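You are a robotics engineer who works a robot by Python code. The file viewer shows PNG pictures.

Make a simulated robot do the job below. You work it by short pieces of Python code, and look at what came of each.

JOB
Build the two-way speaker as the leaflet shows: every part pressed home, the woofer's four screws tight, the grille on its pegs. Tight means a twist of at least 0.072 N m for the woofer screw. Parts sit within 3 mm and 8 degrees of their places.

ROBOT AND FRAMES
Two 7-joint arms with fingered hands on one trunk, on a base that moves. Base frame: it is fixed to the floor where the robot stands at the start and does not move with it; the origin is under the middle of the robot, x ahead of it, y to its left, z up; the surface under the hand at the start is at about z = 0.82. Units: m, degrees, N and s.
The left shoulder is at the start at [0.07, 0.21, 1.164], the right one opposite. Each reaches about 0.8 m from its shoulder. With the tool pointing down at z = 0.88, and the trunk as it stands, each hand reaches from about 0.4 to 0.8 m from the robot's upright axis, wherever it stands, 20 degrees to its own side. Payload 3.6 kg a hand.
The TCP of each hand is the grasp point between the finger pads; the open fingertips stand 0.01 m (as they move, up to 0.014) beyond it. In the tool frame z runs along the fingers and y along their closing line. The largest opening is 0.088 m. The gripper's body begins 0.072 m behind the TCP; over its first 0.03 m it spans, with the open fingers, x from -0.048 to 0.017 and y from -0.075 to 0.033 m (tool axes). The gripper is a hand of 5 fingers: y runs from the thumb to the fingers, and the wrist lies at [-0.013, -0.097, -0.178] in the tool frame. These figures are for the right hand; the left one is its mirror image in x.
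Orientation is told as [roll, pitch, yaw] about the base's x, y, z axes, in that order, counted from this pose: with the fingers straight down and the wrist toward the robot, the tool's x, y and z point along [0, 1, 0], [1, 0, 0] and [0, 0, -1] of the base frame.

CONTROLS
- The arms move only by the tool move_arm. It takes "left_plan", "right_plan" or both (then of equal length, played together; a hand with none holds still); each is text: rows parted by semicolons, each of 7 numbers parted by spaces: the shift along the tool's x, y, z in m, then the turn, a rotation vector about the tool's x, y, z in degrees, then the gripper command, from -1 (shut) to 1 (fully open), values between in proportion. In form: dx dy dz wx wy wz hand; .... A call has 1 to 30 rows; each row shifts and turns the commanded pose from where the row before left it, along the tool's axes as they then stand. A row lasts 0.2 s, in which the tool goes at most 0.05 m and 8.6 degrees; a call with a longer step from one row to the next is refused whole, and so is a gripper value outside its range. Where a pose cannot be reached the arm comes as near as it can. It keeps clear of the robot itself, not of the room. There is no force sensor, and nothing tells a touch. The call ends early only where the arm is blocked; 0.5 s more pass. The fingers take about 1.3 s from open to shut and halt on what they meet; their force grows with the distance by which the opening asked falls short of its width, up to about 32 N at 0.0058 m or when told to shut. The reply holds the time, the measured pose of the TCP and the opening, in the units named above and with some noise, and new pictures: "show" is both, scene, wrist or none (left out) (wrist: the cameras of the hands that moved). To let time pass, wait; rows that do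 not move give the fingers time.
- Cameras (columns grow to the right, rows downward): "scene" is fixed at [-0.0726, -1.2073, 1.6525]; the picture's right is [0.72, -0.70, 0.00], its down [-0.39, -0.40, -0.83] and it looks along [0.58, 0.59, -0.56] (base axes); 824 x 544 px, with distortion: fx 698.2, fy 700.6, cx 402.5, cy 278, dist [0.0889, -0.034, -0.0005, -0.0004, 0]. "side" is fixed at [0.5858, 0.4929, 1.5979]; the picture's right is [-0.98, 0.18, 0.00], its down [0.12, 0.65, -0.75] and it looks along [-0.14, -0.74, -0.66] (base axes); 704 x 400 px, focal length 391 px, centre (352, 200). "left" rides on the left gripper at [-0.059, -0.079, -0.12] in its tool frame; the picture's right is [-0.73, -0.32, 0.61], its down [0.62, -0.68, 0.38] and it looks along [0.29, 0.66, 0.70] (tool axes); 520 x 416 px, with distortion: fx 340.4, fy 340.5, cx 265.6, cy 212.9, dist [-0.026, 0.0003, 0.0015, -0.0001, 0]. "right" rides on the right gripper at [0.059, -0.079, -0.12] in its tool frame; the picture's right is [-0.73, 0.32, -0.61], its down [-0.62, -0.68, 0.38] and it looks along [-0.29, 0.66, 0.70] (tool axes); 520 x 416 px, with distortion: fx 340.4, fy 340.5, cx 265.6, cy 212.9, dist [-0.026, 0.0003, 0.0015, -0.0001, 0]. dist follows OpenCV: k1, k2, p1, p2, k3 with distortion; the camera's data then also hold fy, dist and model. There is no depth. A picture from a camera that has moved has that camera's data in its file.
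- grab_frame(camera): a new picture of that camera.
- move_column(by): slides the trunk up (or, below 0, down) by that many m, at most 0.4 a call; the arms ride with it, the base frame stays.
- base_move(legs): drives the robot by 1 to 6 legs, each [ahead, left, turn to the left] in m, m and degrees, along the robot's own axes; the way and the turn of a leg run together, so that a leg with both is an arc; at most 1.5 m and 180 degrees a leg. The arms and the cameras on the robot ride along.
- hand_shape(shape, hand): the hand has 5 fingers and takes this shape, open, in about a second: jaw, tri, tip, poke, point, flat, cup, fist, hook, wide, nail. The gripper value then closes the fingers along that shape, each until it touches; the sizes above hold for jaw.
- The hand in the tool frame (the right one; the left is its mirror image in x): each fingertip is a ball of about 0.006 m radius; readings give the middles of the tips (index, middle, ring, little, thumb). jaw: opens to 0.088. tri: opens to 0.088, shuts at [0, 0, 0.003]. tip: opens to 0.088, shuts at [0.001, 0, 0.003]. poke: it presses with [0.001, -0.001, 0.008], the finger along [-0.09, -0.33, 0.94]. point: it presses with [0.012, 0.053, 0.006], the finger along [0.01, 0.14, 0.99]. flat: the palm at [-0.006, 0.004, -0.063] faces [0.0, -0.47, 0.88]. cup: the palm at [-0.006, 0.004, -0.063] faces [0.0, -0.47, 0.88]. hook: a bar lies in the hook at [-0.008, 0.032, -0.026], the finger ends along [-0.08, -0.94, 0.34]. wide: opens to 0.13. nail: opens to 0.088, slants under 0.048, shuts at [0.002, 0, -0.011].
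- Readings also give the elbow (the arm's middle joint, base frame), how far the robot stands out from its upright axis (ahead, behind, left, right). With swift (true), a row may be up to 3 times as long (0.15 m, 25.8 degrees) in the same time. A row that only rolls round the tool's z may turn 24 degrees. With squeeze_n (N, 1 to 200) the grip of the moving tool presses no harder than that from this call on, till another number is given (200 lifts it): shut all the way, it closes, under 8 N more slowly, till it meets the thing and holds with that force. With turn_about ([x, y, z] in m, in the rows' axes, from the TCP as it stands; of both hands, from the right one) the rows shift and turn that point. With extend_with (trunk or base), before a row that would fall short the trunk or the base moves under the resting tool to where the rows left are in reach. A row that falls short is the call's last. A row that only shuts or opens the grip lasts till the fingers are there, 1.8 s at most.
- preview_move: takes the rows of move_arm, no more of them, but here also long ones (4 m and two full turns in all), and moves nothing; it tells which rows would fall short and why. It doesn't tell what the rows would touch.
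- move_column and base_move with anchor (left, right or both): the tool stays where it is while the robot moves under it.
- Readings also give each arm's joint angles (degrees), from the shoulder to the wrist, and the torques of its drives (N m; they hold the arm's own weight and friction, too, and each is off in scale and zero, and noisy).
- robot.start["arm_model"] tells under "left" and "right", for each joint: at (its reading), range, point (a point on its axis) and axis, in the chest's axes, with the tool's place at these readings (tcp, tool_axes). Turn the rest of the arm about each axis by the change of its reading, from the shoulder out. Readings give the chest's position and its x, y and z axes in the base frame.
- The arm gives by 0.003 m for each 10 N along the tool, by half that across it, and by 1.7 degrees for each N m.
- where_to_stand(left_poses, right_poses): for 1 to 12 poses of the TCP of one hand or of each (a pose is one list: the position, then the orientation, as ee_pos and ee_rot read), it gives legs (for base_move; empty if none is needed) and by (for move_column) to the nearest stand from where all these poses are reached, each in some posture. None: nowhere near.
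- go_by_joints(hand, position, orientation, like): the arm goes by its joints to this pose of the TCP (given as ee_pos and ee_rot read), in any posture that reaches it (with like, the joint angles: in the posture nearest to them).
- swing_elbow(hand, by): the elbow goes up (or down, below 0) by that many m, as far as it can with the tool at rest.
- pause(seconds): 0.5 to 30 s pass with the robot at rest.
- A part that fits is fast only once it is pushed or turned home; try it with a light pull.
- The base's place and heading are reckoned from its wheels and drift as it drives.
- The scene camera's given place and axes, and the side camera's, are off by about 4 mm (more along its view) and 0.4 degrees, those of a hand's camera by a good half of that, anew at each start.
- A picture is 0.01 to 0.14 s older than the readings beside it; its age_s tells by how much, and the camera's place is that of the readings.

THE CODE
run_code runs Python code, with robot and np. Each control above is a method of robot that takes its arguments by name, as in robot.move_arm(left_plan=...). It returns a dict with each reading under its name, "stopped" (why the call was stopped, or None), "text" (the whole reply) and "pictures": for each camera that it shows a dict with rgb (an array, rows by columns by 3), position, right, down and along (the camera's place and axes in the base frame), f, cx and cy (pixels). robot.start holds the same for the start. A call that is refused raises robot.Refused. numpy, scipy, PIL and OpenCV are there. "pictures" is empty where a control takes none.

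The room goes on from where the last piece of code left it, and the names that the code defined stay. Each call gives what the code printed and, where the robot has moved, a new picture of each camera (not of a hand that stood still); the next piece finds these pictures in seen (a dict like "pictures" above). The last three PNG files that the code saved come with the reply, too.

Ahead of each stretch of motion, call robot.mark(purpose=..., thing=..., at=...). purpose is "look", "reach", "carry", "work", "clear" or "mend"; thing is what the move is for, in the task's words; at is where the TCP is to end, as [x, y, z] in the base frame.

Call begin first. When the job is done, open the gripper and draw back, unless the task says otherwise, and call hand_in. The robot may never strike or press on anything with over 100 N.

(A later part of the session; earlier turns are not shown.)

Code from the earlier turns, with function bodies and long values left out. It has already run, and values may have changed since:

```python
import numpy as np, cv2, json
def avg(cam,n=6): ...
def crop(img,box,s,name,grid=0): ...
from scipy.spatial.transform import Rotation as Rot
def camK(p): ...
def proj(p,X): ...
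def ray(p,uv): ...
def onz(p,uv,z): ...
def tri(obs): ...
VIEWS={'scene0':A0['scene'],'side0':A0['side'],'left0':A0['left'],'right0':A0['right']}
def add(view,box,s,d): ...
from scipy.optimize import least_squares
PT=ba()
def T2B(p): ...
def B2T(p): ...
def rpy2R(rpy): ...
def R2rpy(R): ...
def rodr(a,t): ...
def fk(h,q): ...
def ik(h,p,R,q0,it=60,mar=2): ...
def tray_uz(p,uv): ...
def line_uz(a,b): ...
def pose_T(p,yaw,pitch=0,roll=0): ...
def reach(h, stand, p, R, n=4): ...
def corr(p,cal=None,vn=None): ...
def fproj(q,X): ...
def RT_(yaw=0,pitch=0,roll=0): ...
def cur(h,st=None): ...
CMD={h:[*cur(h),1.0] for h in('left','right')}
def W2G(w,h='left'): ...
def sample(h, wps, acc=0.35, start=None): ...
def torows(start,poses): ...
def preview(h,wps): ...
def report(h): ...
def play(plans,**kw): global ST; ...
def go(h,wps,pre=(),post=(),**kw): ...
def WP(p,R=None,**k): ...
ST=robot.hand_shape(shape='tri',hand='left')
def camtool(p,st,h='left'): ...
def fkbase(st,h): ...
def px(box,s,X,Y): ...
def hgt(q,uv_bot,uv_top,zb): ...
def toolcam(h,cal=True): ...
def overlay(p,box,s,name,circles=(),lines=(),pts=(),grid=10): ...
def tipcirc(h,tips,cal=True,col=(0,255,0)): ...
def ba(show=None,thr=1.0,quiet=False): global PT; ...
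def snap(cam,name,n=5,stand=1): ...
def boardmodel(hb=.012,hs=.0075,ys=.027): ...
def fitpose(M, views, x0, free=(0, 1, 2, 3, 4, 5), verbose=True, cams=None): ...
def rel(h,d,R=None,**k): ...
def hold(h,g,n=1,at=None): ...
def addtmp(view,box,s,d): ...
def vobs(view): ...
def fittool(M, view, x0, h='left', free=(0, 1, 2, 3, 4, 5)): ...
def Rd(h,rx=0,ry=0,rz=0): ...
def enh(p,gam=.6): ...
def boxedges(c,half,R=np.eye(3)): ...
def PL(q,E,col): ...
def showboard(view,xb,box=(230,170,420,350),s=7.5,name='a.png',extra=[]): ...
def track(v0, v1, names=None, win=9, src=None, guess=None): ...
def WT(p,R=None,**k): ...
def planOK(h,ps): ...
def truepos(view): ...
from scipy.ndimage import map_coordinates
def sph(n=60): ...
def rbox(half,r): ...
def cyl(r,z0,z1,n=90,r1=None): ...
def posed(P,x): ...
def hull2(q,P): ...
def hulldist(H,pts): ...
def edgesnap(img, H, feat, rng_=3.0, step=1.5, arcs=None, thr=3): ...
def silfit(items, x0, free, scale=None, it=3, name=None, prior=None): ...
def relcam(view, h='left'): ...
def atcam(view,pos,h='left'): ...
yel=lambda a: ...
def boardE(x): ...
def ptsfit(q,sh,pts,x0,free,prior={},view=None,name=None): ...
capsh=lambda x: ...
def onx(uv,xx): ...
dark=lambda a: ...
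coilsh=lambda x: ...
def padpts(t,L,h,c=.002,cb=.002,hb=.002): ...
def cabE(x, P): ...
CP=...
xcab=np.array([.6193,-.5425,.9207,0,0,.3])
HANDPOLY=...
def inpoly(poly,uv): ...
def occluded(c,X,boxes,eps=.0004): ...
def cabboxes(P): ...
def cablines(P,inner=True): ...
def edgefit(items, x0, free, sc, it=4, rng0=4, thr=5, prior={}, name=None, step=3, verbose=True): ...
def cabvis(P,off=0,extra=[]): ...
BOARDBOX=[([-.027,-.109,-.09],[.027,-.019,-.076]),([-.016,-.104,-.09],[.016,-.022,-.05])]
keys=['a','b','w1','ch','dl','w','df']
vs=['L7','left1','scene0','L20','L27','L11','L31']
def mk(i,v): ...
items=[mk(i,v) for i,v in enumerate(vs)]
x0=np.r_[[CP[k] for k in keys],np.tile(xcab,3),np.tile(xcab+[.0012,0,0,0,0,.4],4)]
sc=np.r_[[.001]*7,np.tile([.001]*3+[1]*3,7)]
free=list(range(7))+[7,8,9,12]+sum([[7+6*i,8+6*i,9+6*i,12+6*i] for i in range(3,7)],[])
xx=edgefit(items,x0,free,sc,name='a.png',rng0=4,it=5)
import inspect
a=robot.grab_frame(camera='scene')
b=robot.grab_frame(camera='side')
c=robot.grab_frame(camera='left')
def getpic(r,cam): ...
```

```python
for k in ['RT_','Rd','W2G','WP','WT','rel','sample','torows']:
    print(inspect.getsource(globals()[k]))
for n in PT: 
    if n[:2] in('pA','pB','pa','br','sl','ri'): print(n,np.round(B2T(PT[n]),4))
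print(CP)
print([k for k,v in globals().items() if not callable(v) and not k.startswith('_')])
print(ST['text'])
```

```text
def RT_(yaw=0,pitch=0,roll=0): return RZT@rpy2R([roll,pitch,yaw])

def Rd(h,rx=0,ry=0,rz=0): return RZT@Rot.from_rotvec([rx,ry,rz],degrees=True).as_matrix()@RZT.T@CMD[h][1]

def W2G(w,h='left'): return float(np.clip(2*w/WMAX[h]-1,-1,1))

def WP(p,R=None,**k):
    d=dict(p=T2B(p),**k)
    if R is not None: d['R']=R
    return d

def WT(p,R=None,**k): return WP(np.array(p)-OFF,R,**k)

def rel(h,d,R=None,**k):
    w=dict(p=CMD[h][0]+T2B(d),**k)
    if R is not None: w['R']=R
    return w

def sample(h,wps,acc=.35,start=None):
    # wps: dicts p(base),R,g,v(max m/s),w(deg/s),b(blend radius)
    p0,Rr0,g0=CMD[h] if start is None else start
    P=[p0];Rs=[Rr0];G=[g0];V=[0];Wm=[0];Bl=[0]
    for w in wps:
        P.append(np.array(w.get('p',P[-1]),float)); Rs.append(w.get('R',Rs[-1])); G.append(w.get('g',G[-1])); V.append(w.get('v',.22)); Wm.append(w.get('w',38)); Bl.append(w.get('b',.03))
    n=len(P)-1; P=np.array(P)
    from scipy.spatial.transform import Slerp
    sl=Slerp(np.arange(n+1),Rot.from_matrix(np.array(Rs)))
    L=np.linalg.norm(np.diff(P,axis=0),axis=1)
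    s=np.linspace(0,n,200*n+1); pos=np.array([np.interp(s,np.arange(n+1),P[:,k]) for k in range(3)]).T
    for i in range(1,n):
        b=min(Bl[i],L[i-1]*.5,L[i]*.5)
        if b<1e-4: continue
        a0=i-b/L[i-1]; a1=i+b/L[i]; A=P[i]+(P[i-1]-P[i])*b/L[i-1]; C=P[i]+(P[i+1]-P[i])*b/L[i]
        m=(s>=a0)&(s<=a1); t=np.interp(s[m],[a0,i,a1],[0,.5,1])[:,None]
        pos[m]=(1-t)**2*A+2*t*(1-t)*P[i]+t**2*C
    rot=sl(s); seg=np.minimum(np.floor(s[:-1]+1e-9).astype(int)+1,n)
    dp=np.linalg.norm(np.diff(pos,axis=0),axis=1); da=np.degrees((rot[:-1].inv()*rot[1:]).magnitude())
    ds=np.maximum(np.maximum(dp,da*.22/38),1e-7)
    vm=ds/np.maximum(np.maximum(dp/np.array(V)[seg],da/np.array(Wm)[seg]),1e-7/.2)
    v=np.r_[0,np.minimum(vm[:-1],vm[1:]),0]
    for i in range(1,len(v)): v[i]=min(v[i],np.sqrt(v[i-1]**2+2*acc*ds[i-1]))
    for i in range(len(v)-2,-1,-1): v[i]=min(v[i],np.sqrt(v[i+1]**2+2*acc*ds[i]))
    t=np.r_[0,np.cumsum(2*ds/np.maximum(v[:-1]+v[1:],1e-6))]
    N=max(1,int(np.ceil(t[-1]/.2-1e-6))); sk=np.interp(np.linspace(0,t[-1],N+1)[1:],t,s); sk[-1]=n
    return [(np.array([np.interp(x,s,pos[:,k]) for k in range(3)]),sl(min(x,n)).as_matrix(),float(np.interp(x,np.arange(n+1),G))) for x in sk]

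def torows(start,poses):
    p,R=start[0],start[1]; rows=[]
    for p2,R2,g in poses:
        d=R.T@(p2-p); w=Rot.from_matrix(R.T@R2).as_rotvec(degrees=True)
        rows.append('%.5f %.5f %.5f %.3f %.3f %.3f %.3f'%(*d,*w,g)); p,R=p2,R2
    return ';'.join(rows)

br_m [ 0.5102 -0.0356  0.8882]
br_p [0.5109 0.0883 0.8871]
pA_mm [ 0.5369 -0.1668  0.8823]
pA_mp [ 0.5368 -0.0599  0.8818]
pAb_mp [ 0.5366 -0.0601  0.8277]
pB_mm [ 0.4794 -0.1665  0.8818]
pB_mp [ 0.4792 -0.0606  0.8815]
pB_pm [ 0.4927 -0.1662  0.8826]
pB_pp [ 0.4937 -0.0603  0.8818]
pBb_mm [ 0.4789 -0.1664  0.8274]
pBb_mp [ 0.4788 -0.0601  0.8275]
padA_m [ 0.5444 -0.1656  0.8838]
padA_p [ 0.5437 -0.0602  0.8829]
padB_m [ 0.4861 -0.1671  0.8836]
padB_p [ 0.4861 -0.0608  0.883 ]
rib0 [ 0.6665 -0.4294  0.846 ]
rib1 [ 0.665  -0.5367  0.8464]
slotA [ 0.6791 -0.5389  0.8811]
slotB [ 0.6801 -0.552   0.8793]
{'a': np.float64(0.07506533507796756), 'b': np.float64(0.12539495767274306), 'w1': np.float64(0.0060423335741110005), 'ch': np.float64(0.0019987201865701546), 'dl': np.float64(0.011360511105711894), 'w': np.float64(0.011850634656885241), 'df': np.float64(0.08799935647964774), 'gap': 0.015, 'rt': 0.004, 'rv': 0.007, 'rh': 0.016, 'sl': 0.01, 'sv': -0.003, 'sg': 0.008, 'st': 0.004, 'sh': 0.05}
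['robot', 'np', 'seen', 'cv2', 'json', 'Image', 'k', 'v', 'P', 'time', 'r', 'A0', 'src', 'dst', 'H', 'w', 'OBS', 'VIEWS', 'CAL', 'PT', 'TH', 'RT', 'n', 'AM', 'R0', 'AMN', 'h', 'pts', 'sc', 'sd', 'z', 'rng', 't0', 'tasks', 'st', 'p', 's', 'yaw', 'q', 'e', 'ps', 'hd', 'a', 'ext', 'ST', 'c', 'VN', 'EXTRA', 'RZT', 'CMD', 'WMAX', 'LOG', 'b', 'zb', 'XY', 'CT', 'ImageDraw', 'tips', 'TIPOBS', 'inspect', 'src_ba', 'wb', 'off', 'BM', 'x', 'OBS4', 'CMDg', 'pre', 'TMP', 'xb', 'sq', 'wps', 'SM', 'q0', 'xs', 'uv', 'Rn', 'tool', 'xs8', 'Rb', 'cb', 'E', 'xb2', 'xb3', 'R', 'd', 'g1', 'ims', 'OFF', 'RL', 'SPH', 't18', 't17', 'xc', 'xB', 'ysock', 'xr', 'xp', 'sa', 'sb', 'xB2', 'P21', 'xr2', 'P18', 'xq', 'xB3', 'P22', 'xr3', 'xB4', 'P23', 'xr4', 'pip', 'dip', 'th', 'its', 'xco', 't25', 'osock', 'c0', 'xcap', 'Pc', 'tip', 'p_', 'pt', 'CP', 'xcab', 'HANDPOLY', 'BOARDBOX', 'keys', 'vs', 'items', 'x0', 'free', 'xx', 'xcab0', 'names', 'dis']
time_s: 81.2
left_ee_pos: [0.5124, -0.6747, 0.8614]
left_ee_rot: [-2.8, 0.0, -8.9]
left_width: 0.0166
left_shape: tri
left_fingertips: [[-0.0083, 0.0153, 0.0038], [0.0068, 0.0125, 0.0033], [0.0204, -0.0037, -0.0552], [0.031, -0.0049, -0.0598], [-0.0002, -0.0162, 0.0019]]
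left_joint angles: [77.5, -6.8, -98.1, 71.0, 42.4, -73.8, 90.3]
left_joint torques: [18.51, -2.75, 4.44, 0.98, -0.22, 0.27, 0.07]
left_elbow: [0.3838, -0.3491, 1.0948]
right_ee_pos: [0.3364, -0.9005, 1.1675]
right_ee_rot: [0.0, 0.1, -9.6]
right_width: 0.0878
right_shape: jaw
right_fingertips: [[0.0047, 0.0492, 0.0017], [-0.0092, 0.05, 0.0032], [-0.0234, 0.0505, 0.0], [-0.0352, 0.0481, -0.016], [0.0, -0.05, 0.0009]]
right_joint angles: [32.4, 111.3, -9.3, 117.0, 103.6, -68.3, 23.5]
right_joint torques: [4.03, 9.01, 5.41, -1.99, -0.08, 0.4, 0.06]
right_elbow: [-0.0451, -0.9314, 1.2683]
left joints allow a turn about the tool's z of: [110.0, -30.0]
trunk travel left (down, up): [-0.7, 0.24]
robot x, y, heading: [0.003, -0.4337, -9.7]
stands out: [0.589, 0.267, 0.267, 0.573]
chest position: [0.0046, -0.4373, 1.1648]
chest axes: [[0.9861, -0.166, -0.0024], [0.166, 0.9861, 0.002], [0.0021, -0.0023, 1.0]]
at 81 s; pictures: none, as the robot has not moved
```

```python
def rot2(a): a=np.radians(a); return np.array([[np.cos(a),-np.sin(a)],[np.sin(a),np.cos(a)]])
# 2D: x outward (toward wall) from inner wall face, z up from floor, mm
WALL=np.array([[0,0],[0,76.6],[5.8,76.6],[5.8,86],[7.8,88],[11.85,88],[11.85,0]])
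def segd(p,a,b):
    t=np.clip((p-a)@(b-a)/((b-a)@(b-a)),0,1); return np.linalg.norm(p-a-t*(b-a))
def walld(p): return min(segd(p,WALL[i],WALL[i+1]) for i in range(len(WALL)-1))*(1 if p[0]<0 or p[1]>76.6 else -1)
def chain(outer,w):
    if outer=='f': return [((w/2+5.5,-3),6),((w/2+12.5,9),6.7),((25+.3*(w-8.5),27),8)],(-(w/2+7),-2.5)
    return [((w/2+7,-2.5),6),((w/2+19,17),8),((w/2+22,45),11)],(-(w/2+5.5),-3)
def clear(outer,lean,relp,dep,ins,w=10.5,wo=None):
    # pad frame: origin bottom centre; lean rotates top inward (ccw)
    Rp=rot2(lean); ch,inn=chain(outer,w)
    oc=Rp@np.array([7,4]); ic=Rp@np.array([-7,4])
    bz=16-ins; 
    # centre the pad in the channel
    s=(16-bz-ic[1])/np.cos(np.radians(lean)); xi=ic[0]-max(s,0)*np.sin(np.radians(lean)); bx=-7.5-(xi+oc[0])/2; slack=15-(oc[0]-xi)
    B=np.array([bx,bz]); ball=B+Rp@np.array([7+4.2,60-dep]); Rh=rot2(lean+relp)
    tcp=ball-Rh@np.array(ch[0][0])
    pts=[(tcp+Rh@np.array(a),r) for a,r in ch]
    d=min(walld(pts[i][0]*(1-t)+pts[i+1][0]*t)-(pts[i][1]*(1-t)+pts[i+1][1]*t) for i in range(2) for t in np.linspace(0,1,15))
    return round(d,1),round(slack,1),np.round(B,1),np.round(tcp,1)
for outer in 'ft':
    for lean,relp in[(12,13),(14,8),(15,5),(15,10),(16,6),(17,5),(17,0)]:
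        print(outer,lean,relp,[clear(outer,lean,relp,5,ins) for ins in(4,6)])
```

```text
f 12 13 [(np.float64(-0.3), np.float64(1.0), array([-6.5, 12. ]), array([-18. ,  66.3])), (np.float64(-0.8), np.float64(0.6), array([-6.3, 10. ]), array([-17.8,  64.3]))]
f 14 8 [(np.float64(0.9), np.float64(1.0), array([-6.3, 12. ]), array([-19.8,  66.8])), (np.float64(0.3), np.float64(0.5), array([-6.1, 10. ]), array([-19.6,  64.8]))]
f 15 5 [(np.float64(1.4), np.float64(1.0), array([-6.2, 12. ]), array([-20.7,  67.2])), (np.float64(0.7), np.float64(0.4), array([-5.9, 10. ]), array([-20.5,  65.2]))]
f 15 10 [(np.float64(2.3), np.float64(1.0), array([-6.2, 12. ]), array([-20.6,  66.2])), (np.float64(1.8), np.float64(0.4), array([-5.9, 10. ]), array([-20.4,  64.2]))]
f 16 6 [(np.float64(2.6), np.float64(0.9), array([-6.1, 12. ]), array([-21.6,  66.7])), (np.float64(2.0), np.float64(0.4), array([-5.8, 10. ]), array([-21.3,  64.7]))]
f 17 5 [(np.float64(3.5), np.float64(0.9), array([-6., 12.]), array([-22.5,  66.6])), (np.float64(2.8), np.float64(0.3), array([-5.7, 10. ]), array([-22.1,  64.6]))]
f 17 0 [(np.float64(2.5), np.float64(0.9), array([-6., 12.]), array([-22.5,  67.6])), (np.float64(1.7), np.float64(0.3), array([-5.7, 10. ]), array([-22.2,  65.6]))]
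t 12 13 [(np.float64(-0.9), np.float64(1.0), array([-6.5, 12. ]), array([-19.1,  65.2])), (np.float64(-1.5), np.float64(0.6), array([-6.3, 10. ]), array([-18.9,  63.2]))]
t 14 8 [(np.float64(0.3), np.float64(1.0), array([-6.3, 12. ]), array([-21. ,  65.8])), (np.float64(-0.4), np.float64(0.5), array([-6.1, 10. ]), array([-20.8,  63.8]))]
t 15 5 [(np.float64(0.8), np.float64(1.0), array([-6.2, 12. ]), array([-22. ,  66.2])), (np.float64(-0.1), np.float64(0.4), array([-5.9, 10. ]), array([-21.7,  64.2]))]
t 15 10 [(np.float64(1.7), np.float64(1.0), array([-6.2, 12. ]), array([-21.8,  65.1])), (np.float64(1.1), np.float64(0.4), array([-5.9, 10. ]), array([-21.5,  63.1]))]
t 16 6 [(np.float64(2.0), np.float64(0.9), array([-6.1, 12. ]), array([-22.8,  65.7])), (np.float64(1.2), np.float64(0.4), array([-5.8, 10. ]), array([-22.5,  63.7]))]
t 17 5 [(np.float64(2.8), np.float64(0.9), array([-6., 12.]), array([-23.7,  65.6])), (np.float64(2.0), np.float64(0.3), array([-5.7, 10. ]), array([-23.3,  63.6]))]
t 17 0 [(np.float64(1.8), np.float64(0.9), array([-6., 12.]), array([-23.8,  66.7])), (np.float64(0.8), np.float64(0.3), array([-5.7, 10. ]), array([-23.5,  64.7]))]
at 81 s; pictures: none, as the robot has not moved
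```

```python
h='left'
g=W2G(.034)
pre=hold(h,g)
p0=B2T(CMD[h][0])
wps=[WP([p0[0],p0[1],.965],g=g,v=.15,b=.025),WP([.545,-.24,.955],RT_(0,-4),b=.08),WT([.4867,-.1134,.925],RT_(0,-8),g=W2G(.030),b=.02),WT([.4867,-.1134,.900],RT_(0,-8),v=.1)]
ps=pre+sample(h,wps,start=pre[-1])
print(len(ps),planOK(h,ps))
if planOK(h,ps):
    robot.mark(purpose='clear',thing='coil',at=T2B([p0[0],p0[1],.965]).tolist())
    play({h:pre})
    robot.mark(purpose='reach',thing='pad',at=T2B([.4867,-.1134,.88]).tolist())
    play({h:ps[1:]})
    snap('left','L32'); print(truepos('L32'))
    crop(enh(VIEWS['L32']),(0,0,520,416),2.5,'l.png',20)
```

```text
19 True
TEXT: ["left joints allow a turn about the tool's z of: [110.0, -30.0]"]
left t 82.8 T [ 0.6211 -0.5753  0.8616] rpy [-2.9  0.   1. ] err mm [-2.1  3.   0.5] deg [ 0.1 -0.   0. ] w 0.0341 chest 1.165 
   q [77.5, -6.9, -98.0, 71.0, 42.4, -73.7, 90.2] 
   tq [18.74, -2.53, 4.22, 0.37, -0.47, 0.04, 0.08] stopped None
TEXT: ["left joints allow a turn about the tool's z of: [30.0, -40.0]"]
left t 87.6 T [ 0.4864 -0.1121  0.9   ] rpy [-0.1 -8.   0.1] err mm [-2.1  1.7  1. ] deg [-0.1 -0.   0.1] w 0.0307 chest 1.1627 
   q [106.2, 92.1, -130.4, 138.3, 27.5, -50.3, 70.3] 
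   tq [7.13, -3.77, 3.84, 1.33, -0.41, 0.14, 0.15] stopped None
L32 tool by cam pose [ 0.4864 -0.1131  0.8999] minus cmd [-2.1  0.7  0.9] [ 0.02 -0.04  0.18]
[ 0.4863 -0.1134  0.9001]
at 88 s; pictures: scene, left, side, l.png
```

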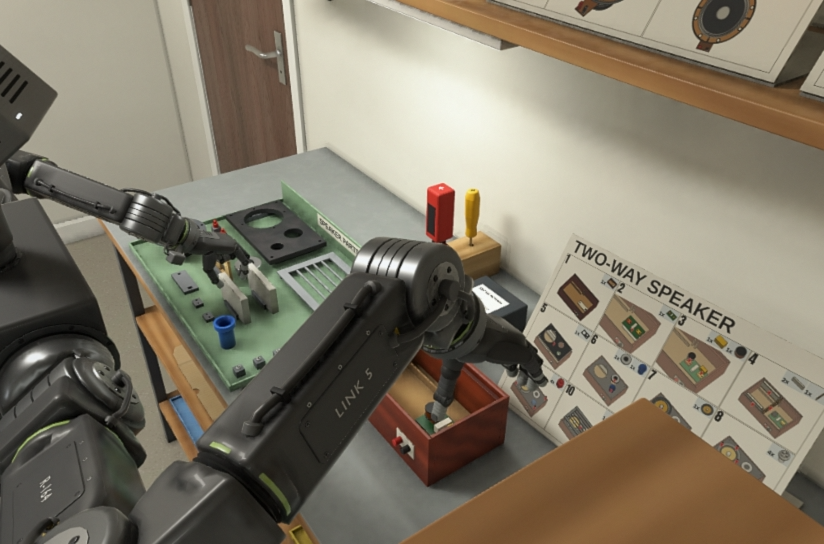

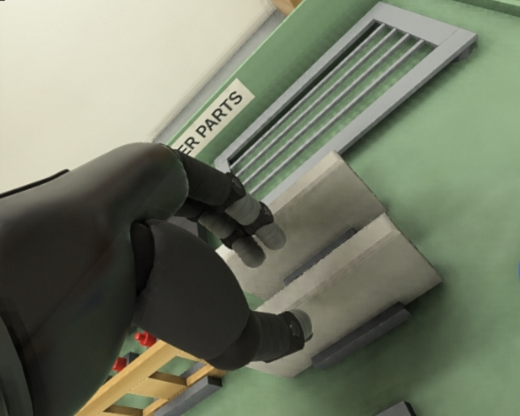

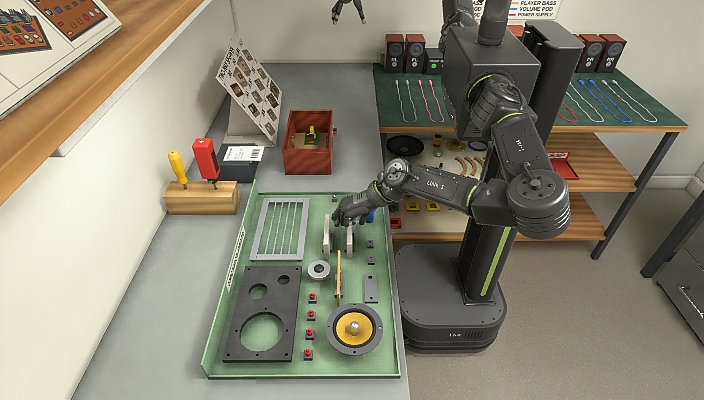

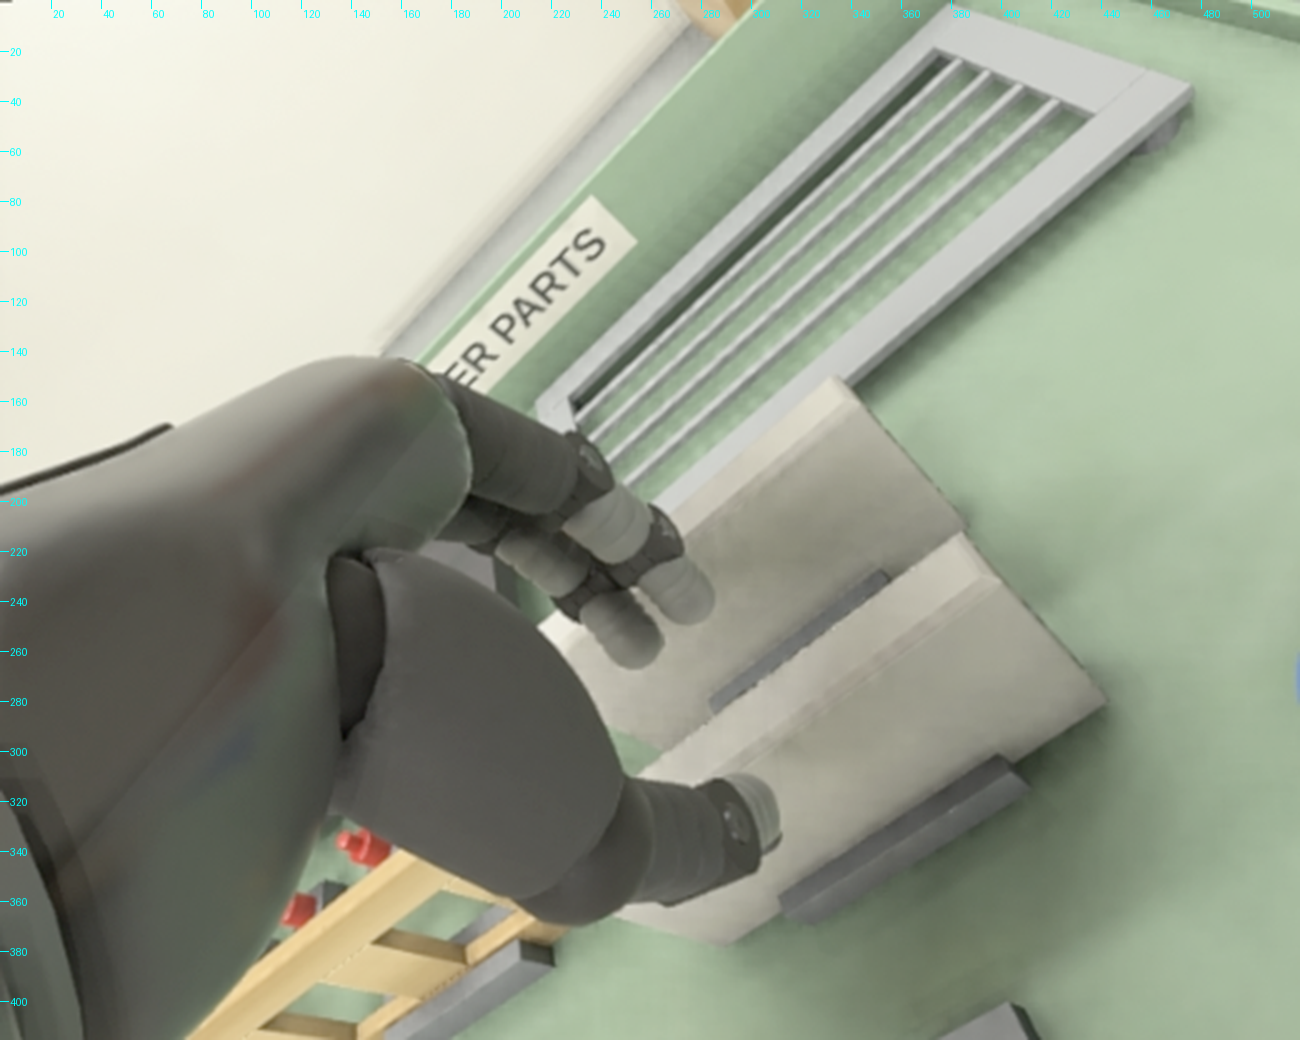

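```python
q=atcam('L32',truepos('L32'))
def padE(x,t=.014,L=.106,H=.06,c=.002,cb=.004):
    E=[]
    def rect(a,b,z): 
        cc=[[a,b,z],[-a,b,z],[-a,-b,z],[a,-b,z]]; return [np.array([cc[i],cc[(i+1)%4]],float) for i in range(4)]
    E+=rect(t/2-c,L/2-c,0)+rect(t/2,L/2,-c)+rect(t/2,L/2,-H+cb)
    for a in(-1,1):
        for b in(-1,1): E.append(np.array([[a*t/2,b*L/2,-c],[a*t/2,b*L/2,-H+cb]]))
    return [posed(e,x) for e in E]
xpB=np.array([.4863,-.1134,.8835,0,0,0]); xpA=np.array([.544,-.1133,.8835,0,0,0])
overlay(enh(VIEWS['L32'],.8),(200,140,460,400),5,'l.png',lines=PL(q,padE(xpB)+padE(xpA),(255,0,0)))
crop(enh(VIEWS['L32'],1.),(200,140,460,400),5,'l2.png',10)
```

```text
at 88 s; pictures: l.png, l2.png
```

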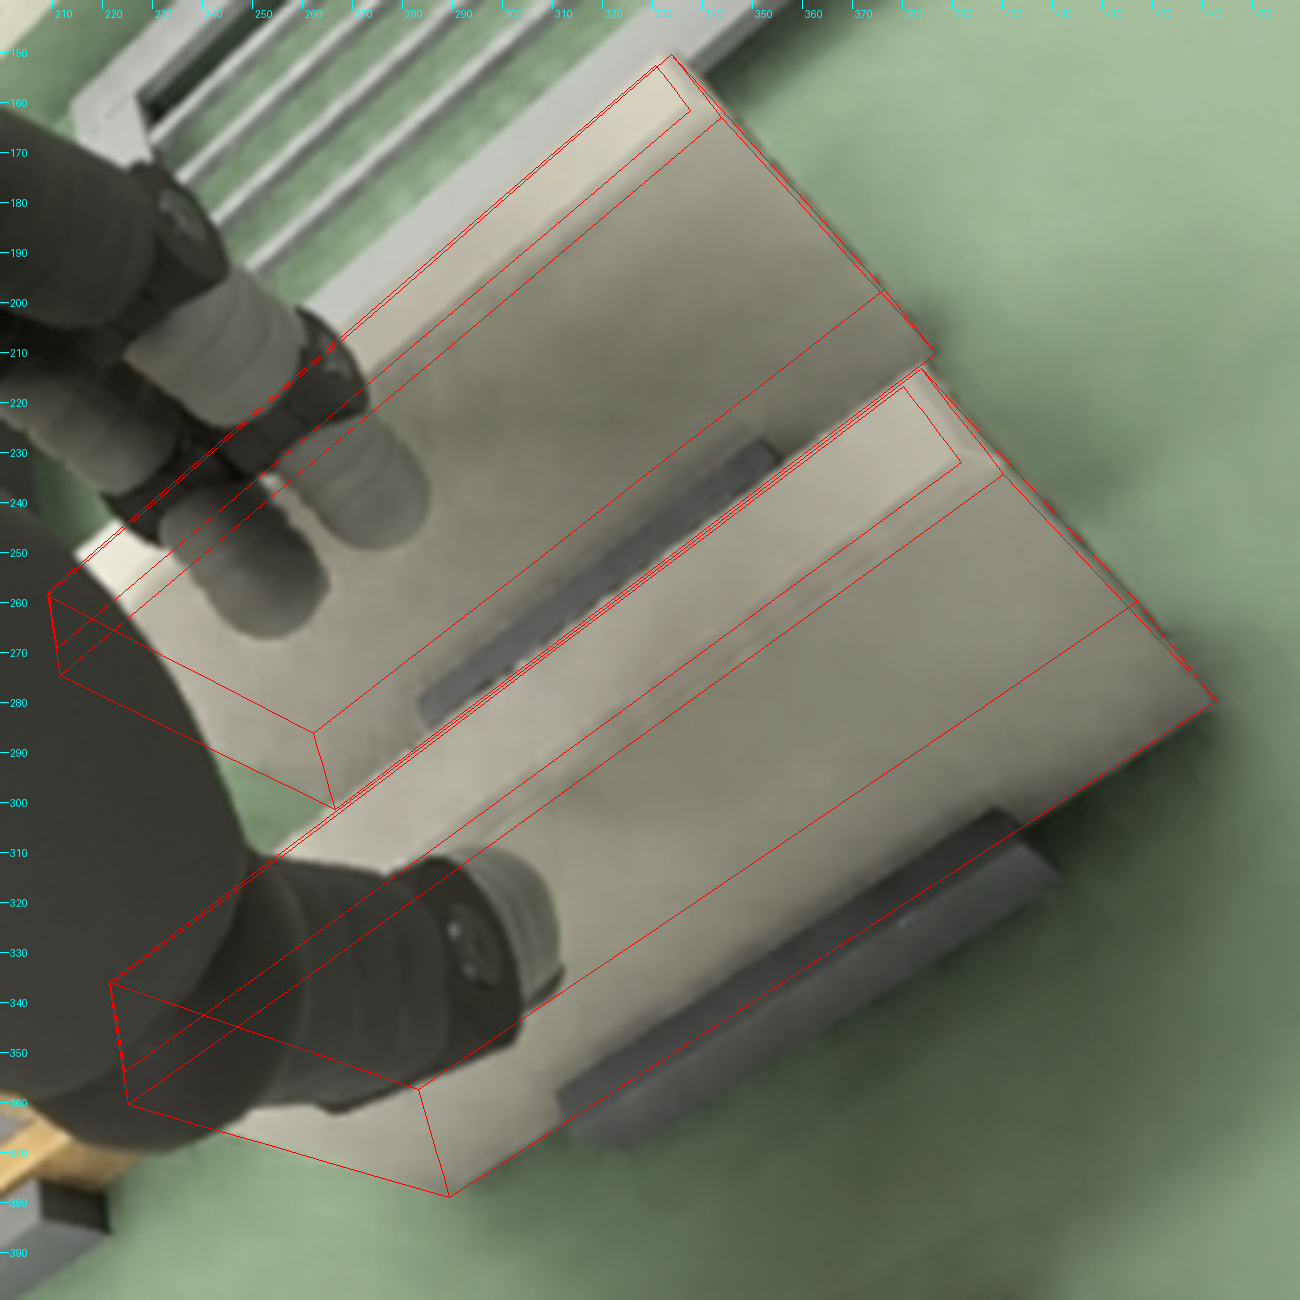

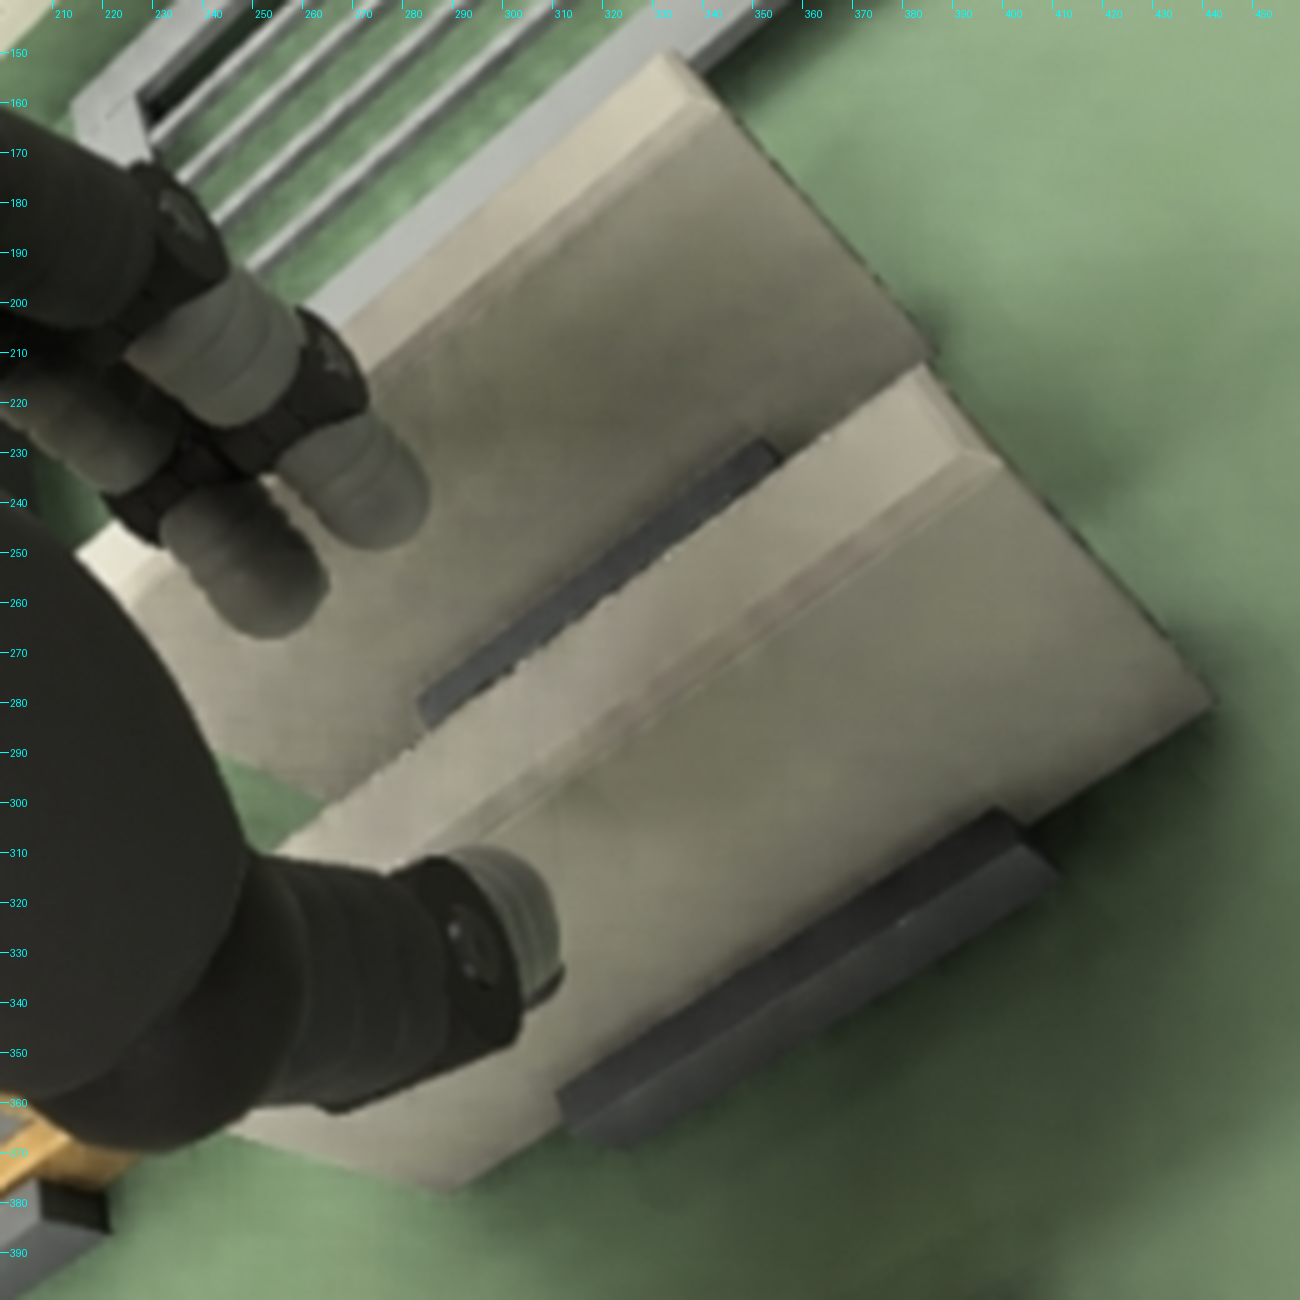

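```python
def cabT(d,xc=None):
    xc=xcab if xc is None else xc
    return posed(np.array(d,float),xc)
print(xcab)
h='left'
ps1=sample(h,[WT([.4866,-.1132,.8795],RT_(0,-8),g=W2G(.026),v=.08)])
ps1+=hold(h,-1,at=ps1[-1])
wps=[WT([.4866,-.1132,.955],RT_(0,-8),v=.15,b=.03),WT([.58,-.27,.995],RT_(0,-15),b=.08),WT([.654,-.482,.995],RT_(.5,-24),b=.025),WT([.656,-.482,.950],RT_(.5,-24),v=.1)]
ps2=sample(h,wps,start=ps1[-1])
print(len(ps2),planOK(h,ps1+ps2))
if planOK(h,ps1+ps2):
    play({h:ps1},squeeze_n=9)
    snap('left','L33'); print(ST['left_fingertips'])
    q=atcam('L33',truepos('L33'))
    overlay(enh(VIEWS['L33'],.8),(200,130,480,410),4.5,'l.png',lines=PL(q,padE(xpB),(255,0,0)))
```

```text
[ 0.6193 -0.5425  0.9207  0.      0.      0.3   ]
16 True
TEXT: ["left joints allow a turn about the tool's z of: [30.0, -40.0]"]
left t 90.1 T [ 0.4863 -0.1126  0.8781] rpy [-0.1 -8.   0.1] err mm [-2.1  1.  -0.4] deg [-0.1 -0.   0.1] w 0.0084 chest 1.1627 
   q [103.3, 90.0, -132.4, 136.6, 21.4, -48.3, 75.5] 
   tq [7.4, -2.24, 3.72, 1.2, -0.31, 0.13, 0.02] stopped None
L33 tool by cam pose [ 0.4853 -0.112   0.879 ] minus cmd [-3.1  1.6  0.5] [0.05 0.03 0.19]
[[-0.0067, 0.0089, 0.0037], [0.008, 0.0084, 0.0026], [0.0212, -0.0058, -0.0495], [0.0302, -0.0066, -0.0555], [-0.0001, -0.0133, 0.0026]]
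at 90 s; pictures: scene, left, side, l.png
```

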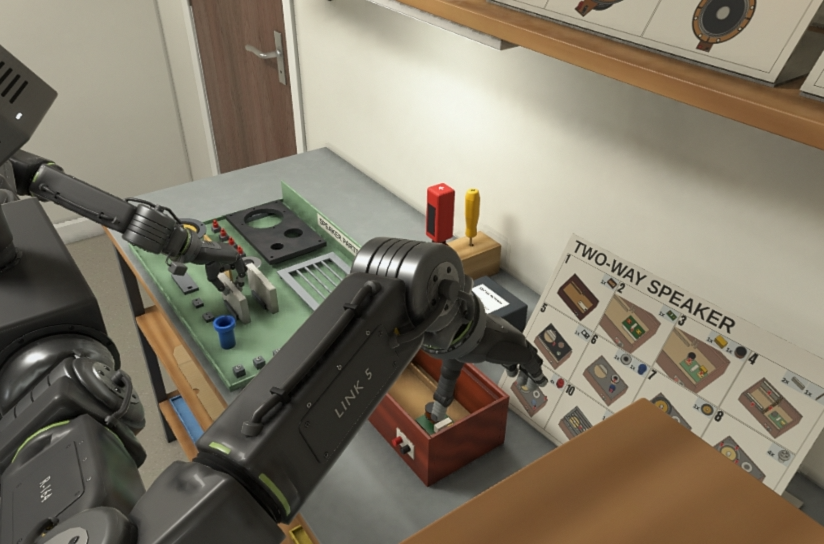

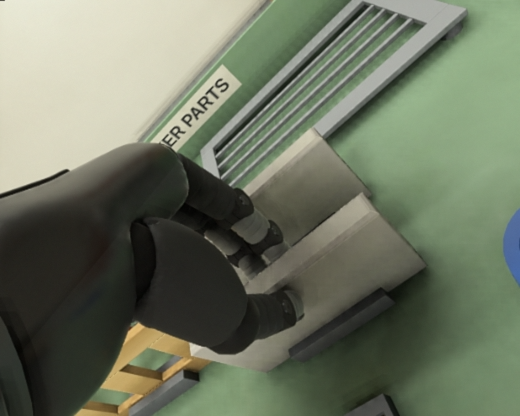

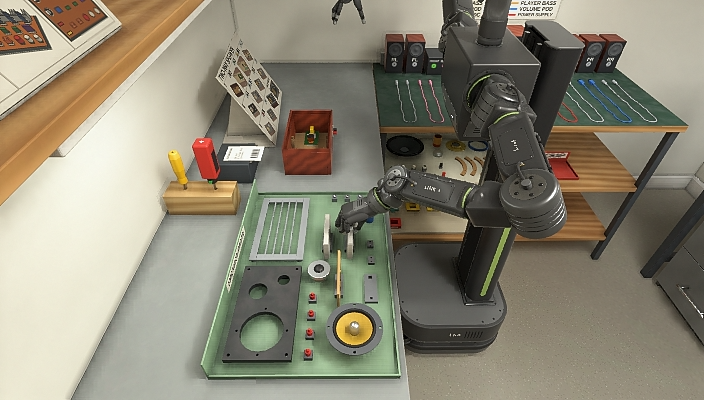

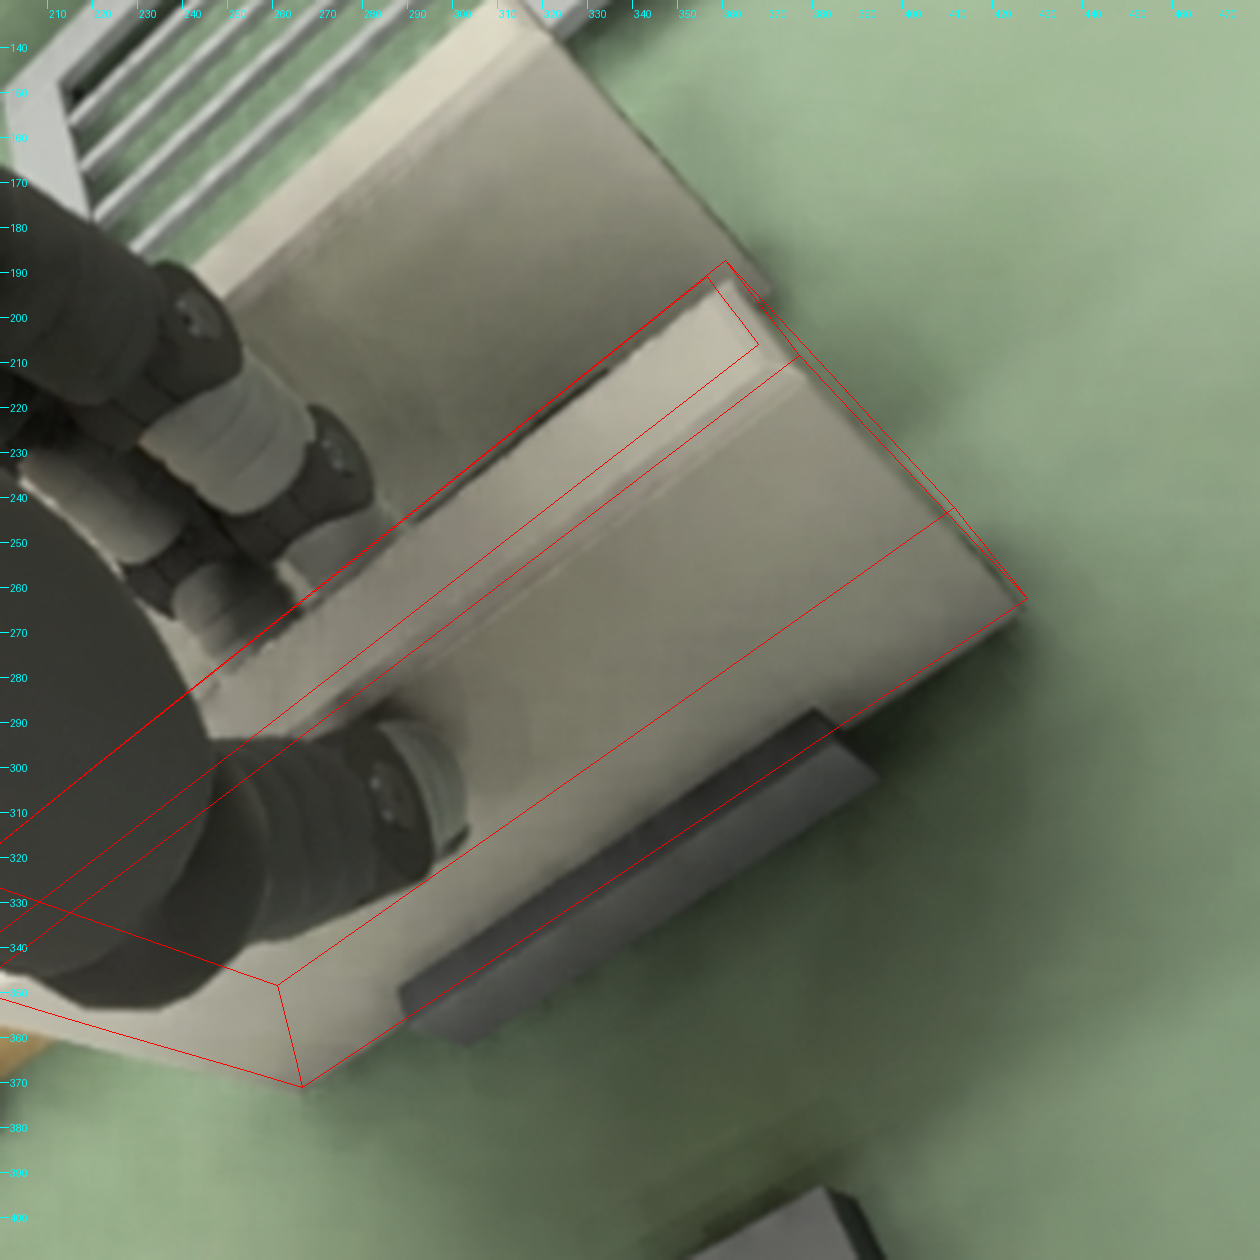

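```python
robot.mark(purpose='carry',thing='pad',at=T2B([.661,-.482,.896]).tolist())
play({h:ps2})
snap('left','L34'); print(truepos('L34'),ST['left_fingertips'])
crop(enh(VIEWS['L34'],.7),(0,0,520,416),2.6,'l.png',20)
```

```text
TEXT: ["left joints allow a turn about the tool's z of: [170.0, -60.0]"]
left t 93.9 T [ 0.6541 -0.4837  0.9504] rpy [  0.3 -24.1   0.5] err mm [-3.7 -1.3  1.4] deg [ 0.3 -0.1  0.1] w 0.0083 chest 1.1631 
   q [102.9, 3.8, -120.6, 97.5, 34.9, -73.9, 116.4] 
   tq [15.46, 2.57, 1.78, -1.46, 0.22, -0.98, -0.07] stopped None
L34 tool by cam pose [ 0.6529 -0.4849  0.9513] minus cmd [-4.9 -2.5  2.3] [ 0.39 -0.12  0.12]
[ 0.6533 -0.4851  0.951 ] [[-0.0075, 0.0083, 0.0033], [0.0075, 0.009, 0.0033], [0.0216, -0.0052, -0.055], [0.0306, -0.0045, -0.059], [0.0003, -0.0127, 0.0031]]
at 94 s; pictures: scene, left, side, l.png
```

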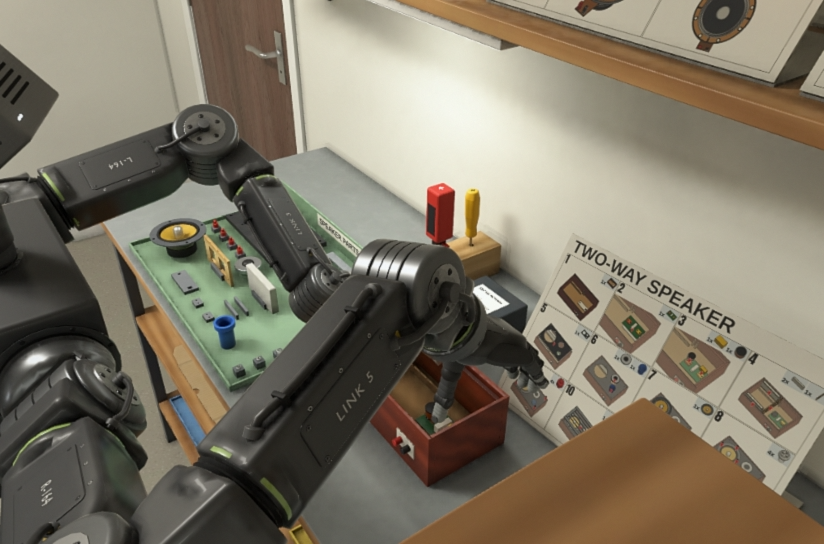

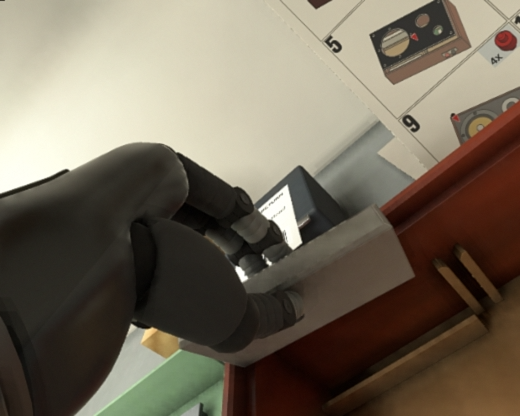

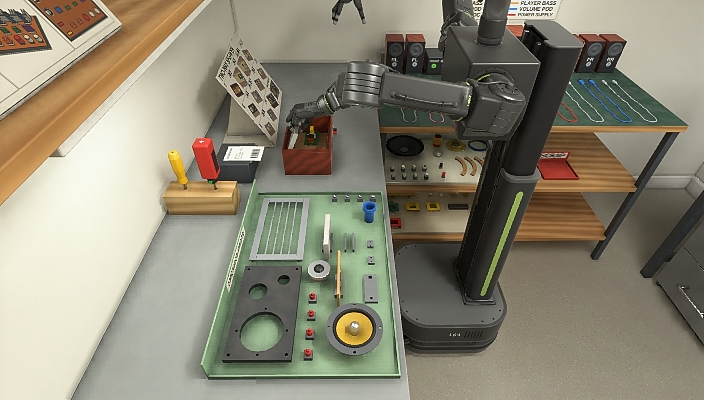

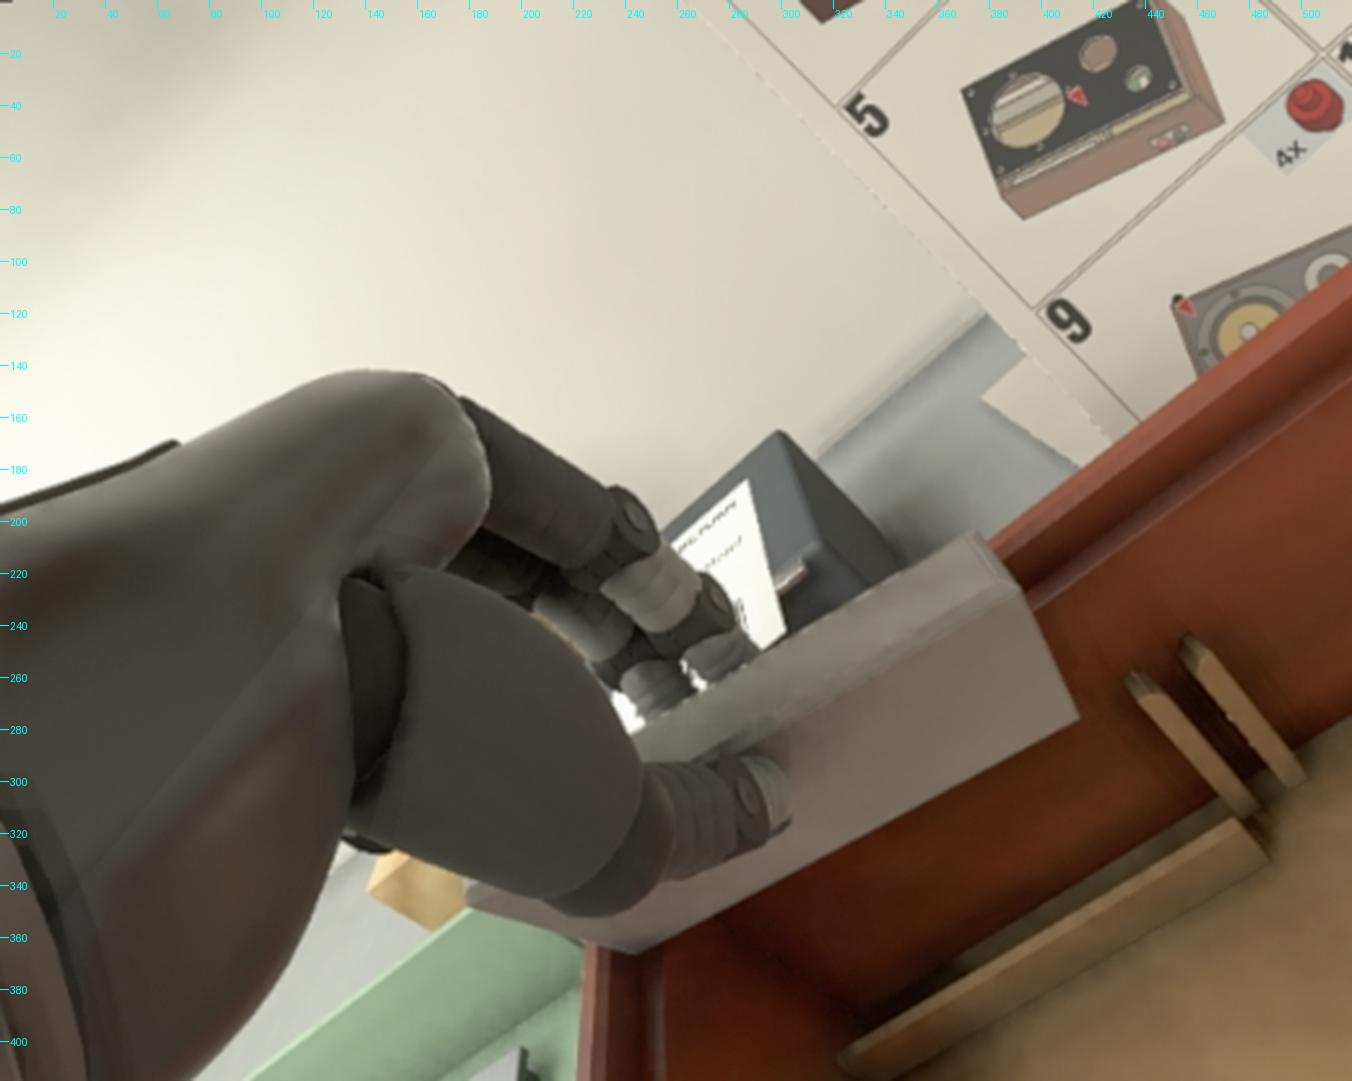

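```python
b=(160,190,430,400)
crop(enh(VIEWS['L34'],.6),b,5,'l.png',10)
snap('side','D34'); crop(enh(VIEWS['D34'],.8),(265,90,355,185),12,'d.png',10)
```

```text
at 94 s; pictures: l.png, d.png
```

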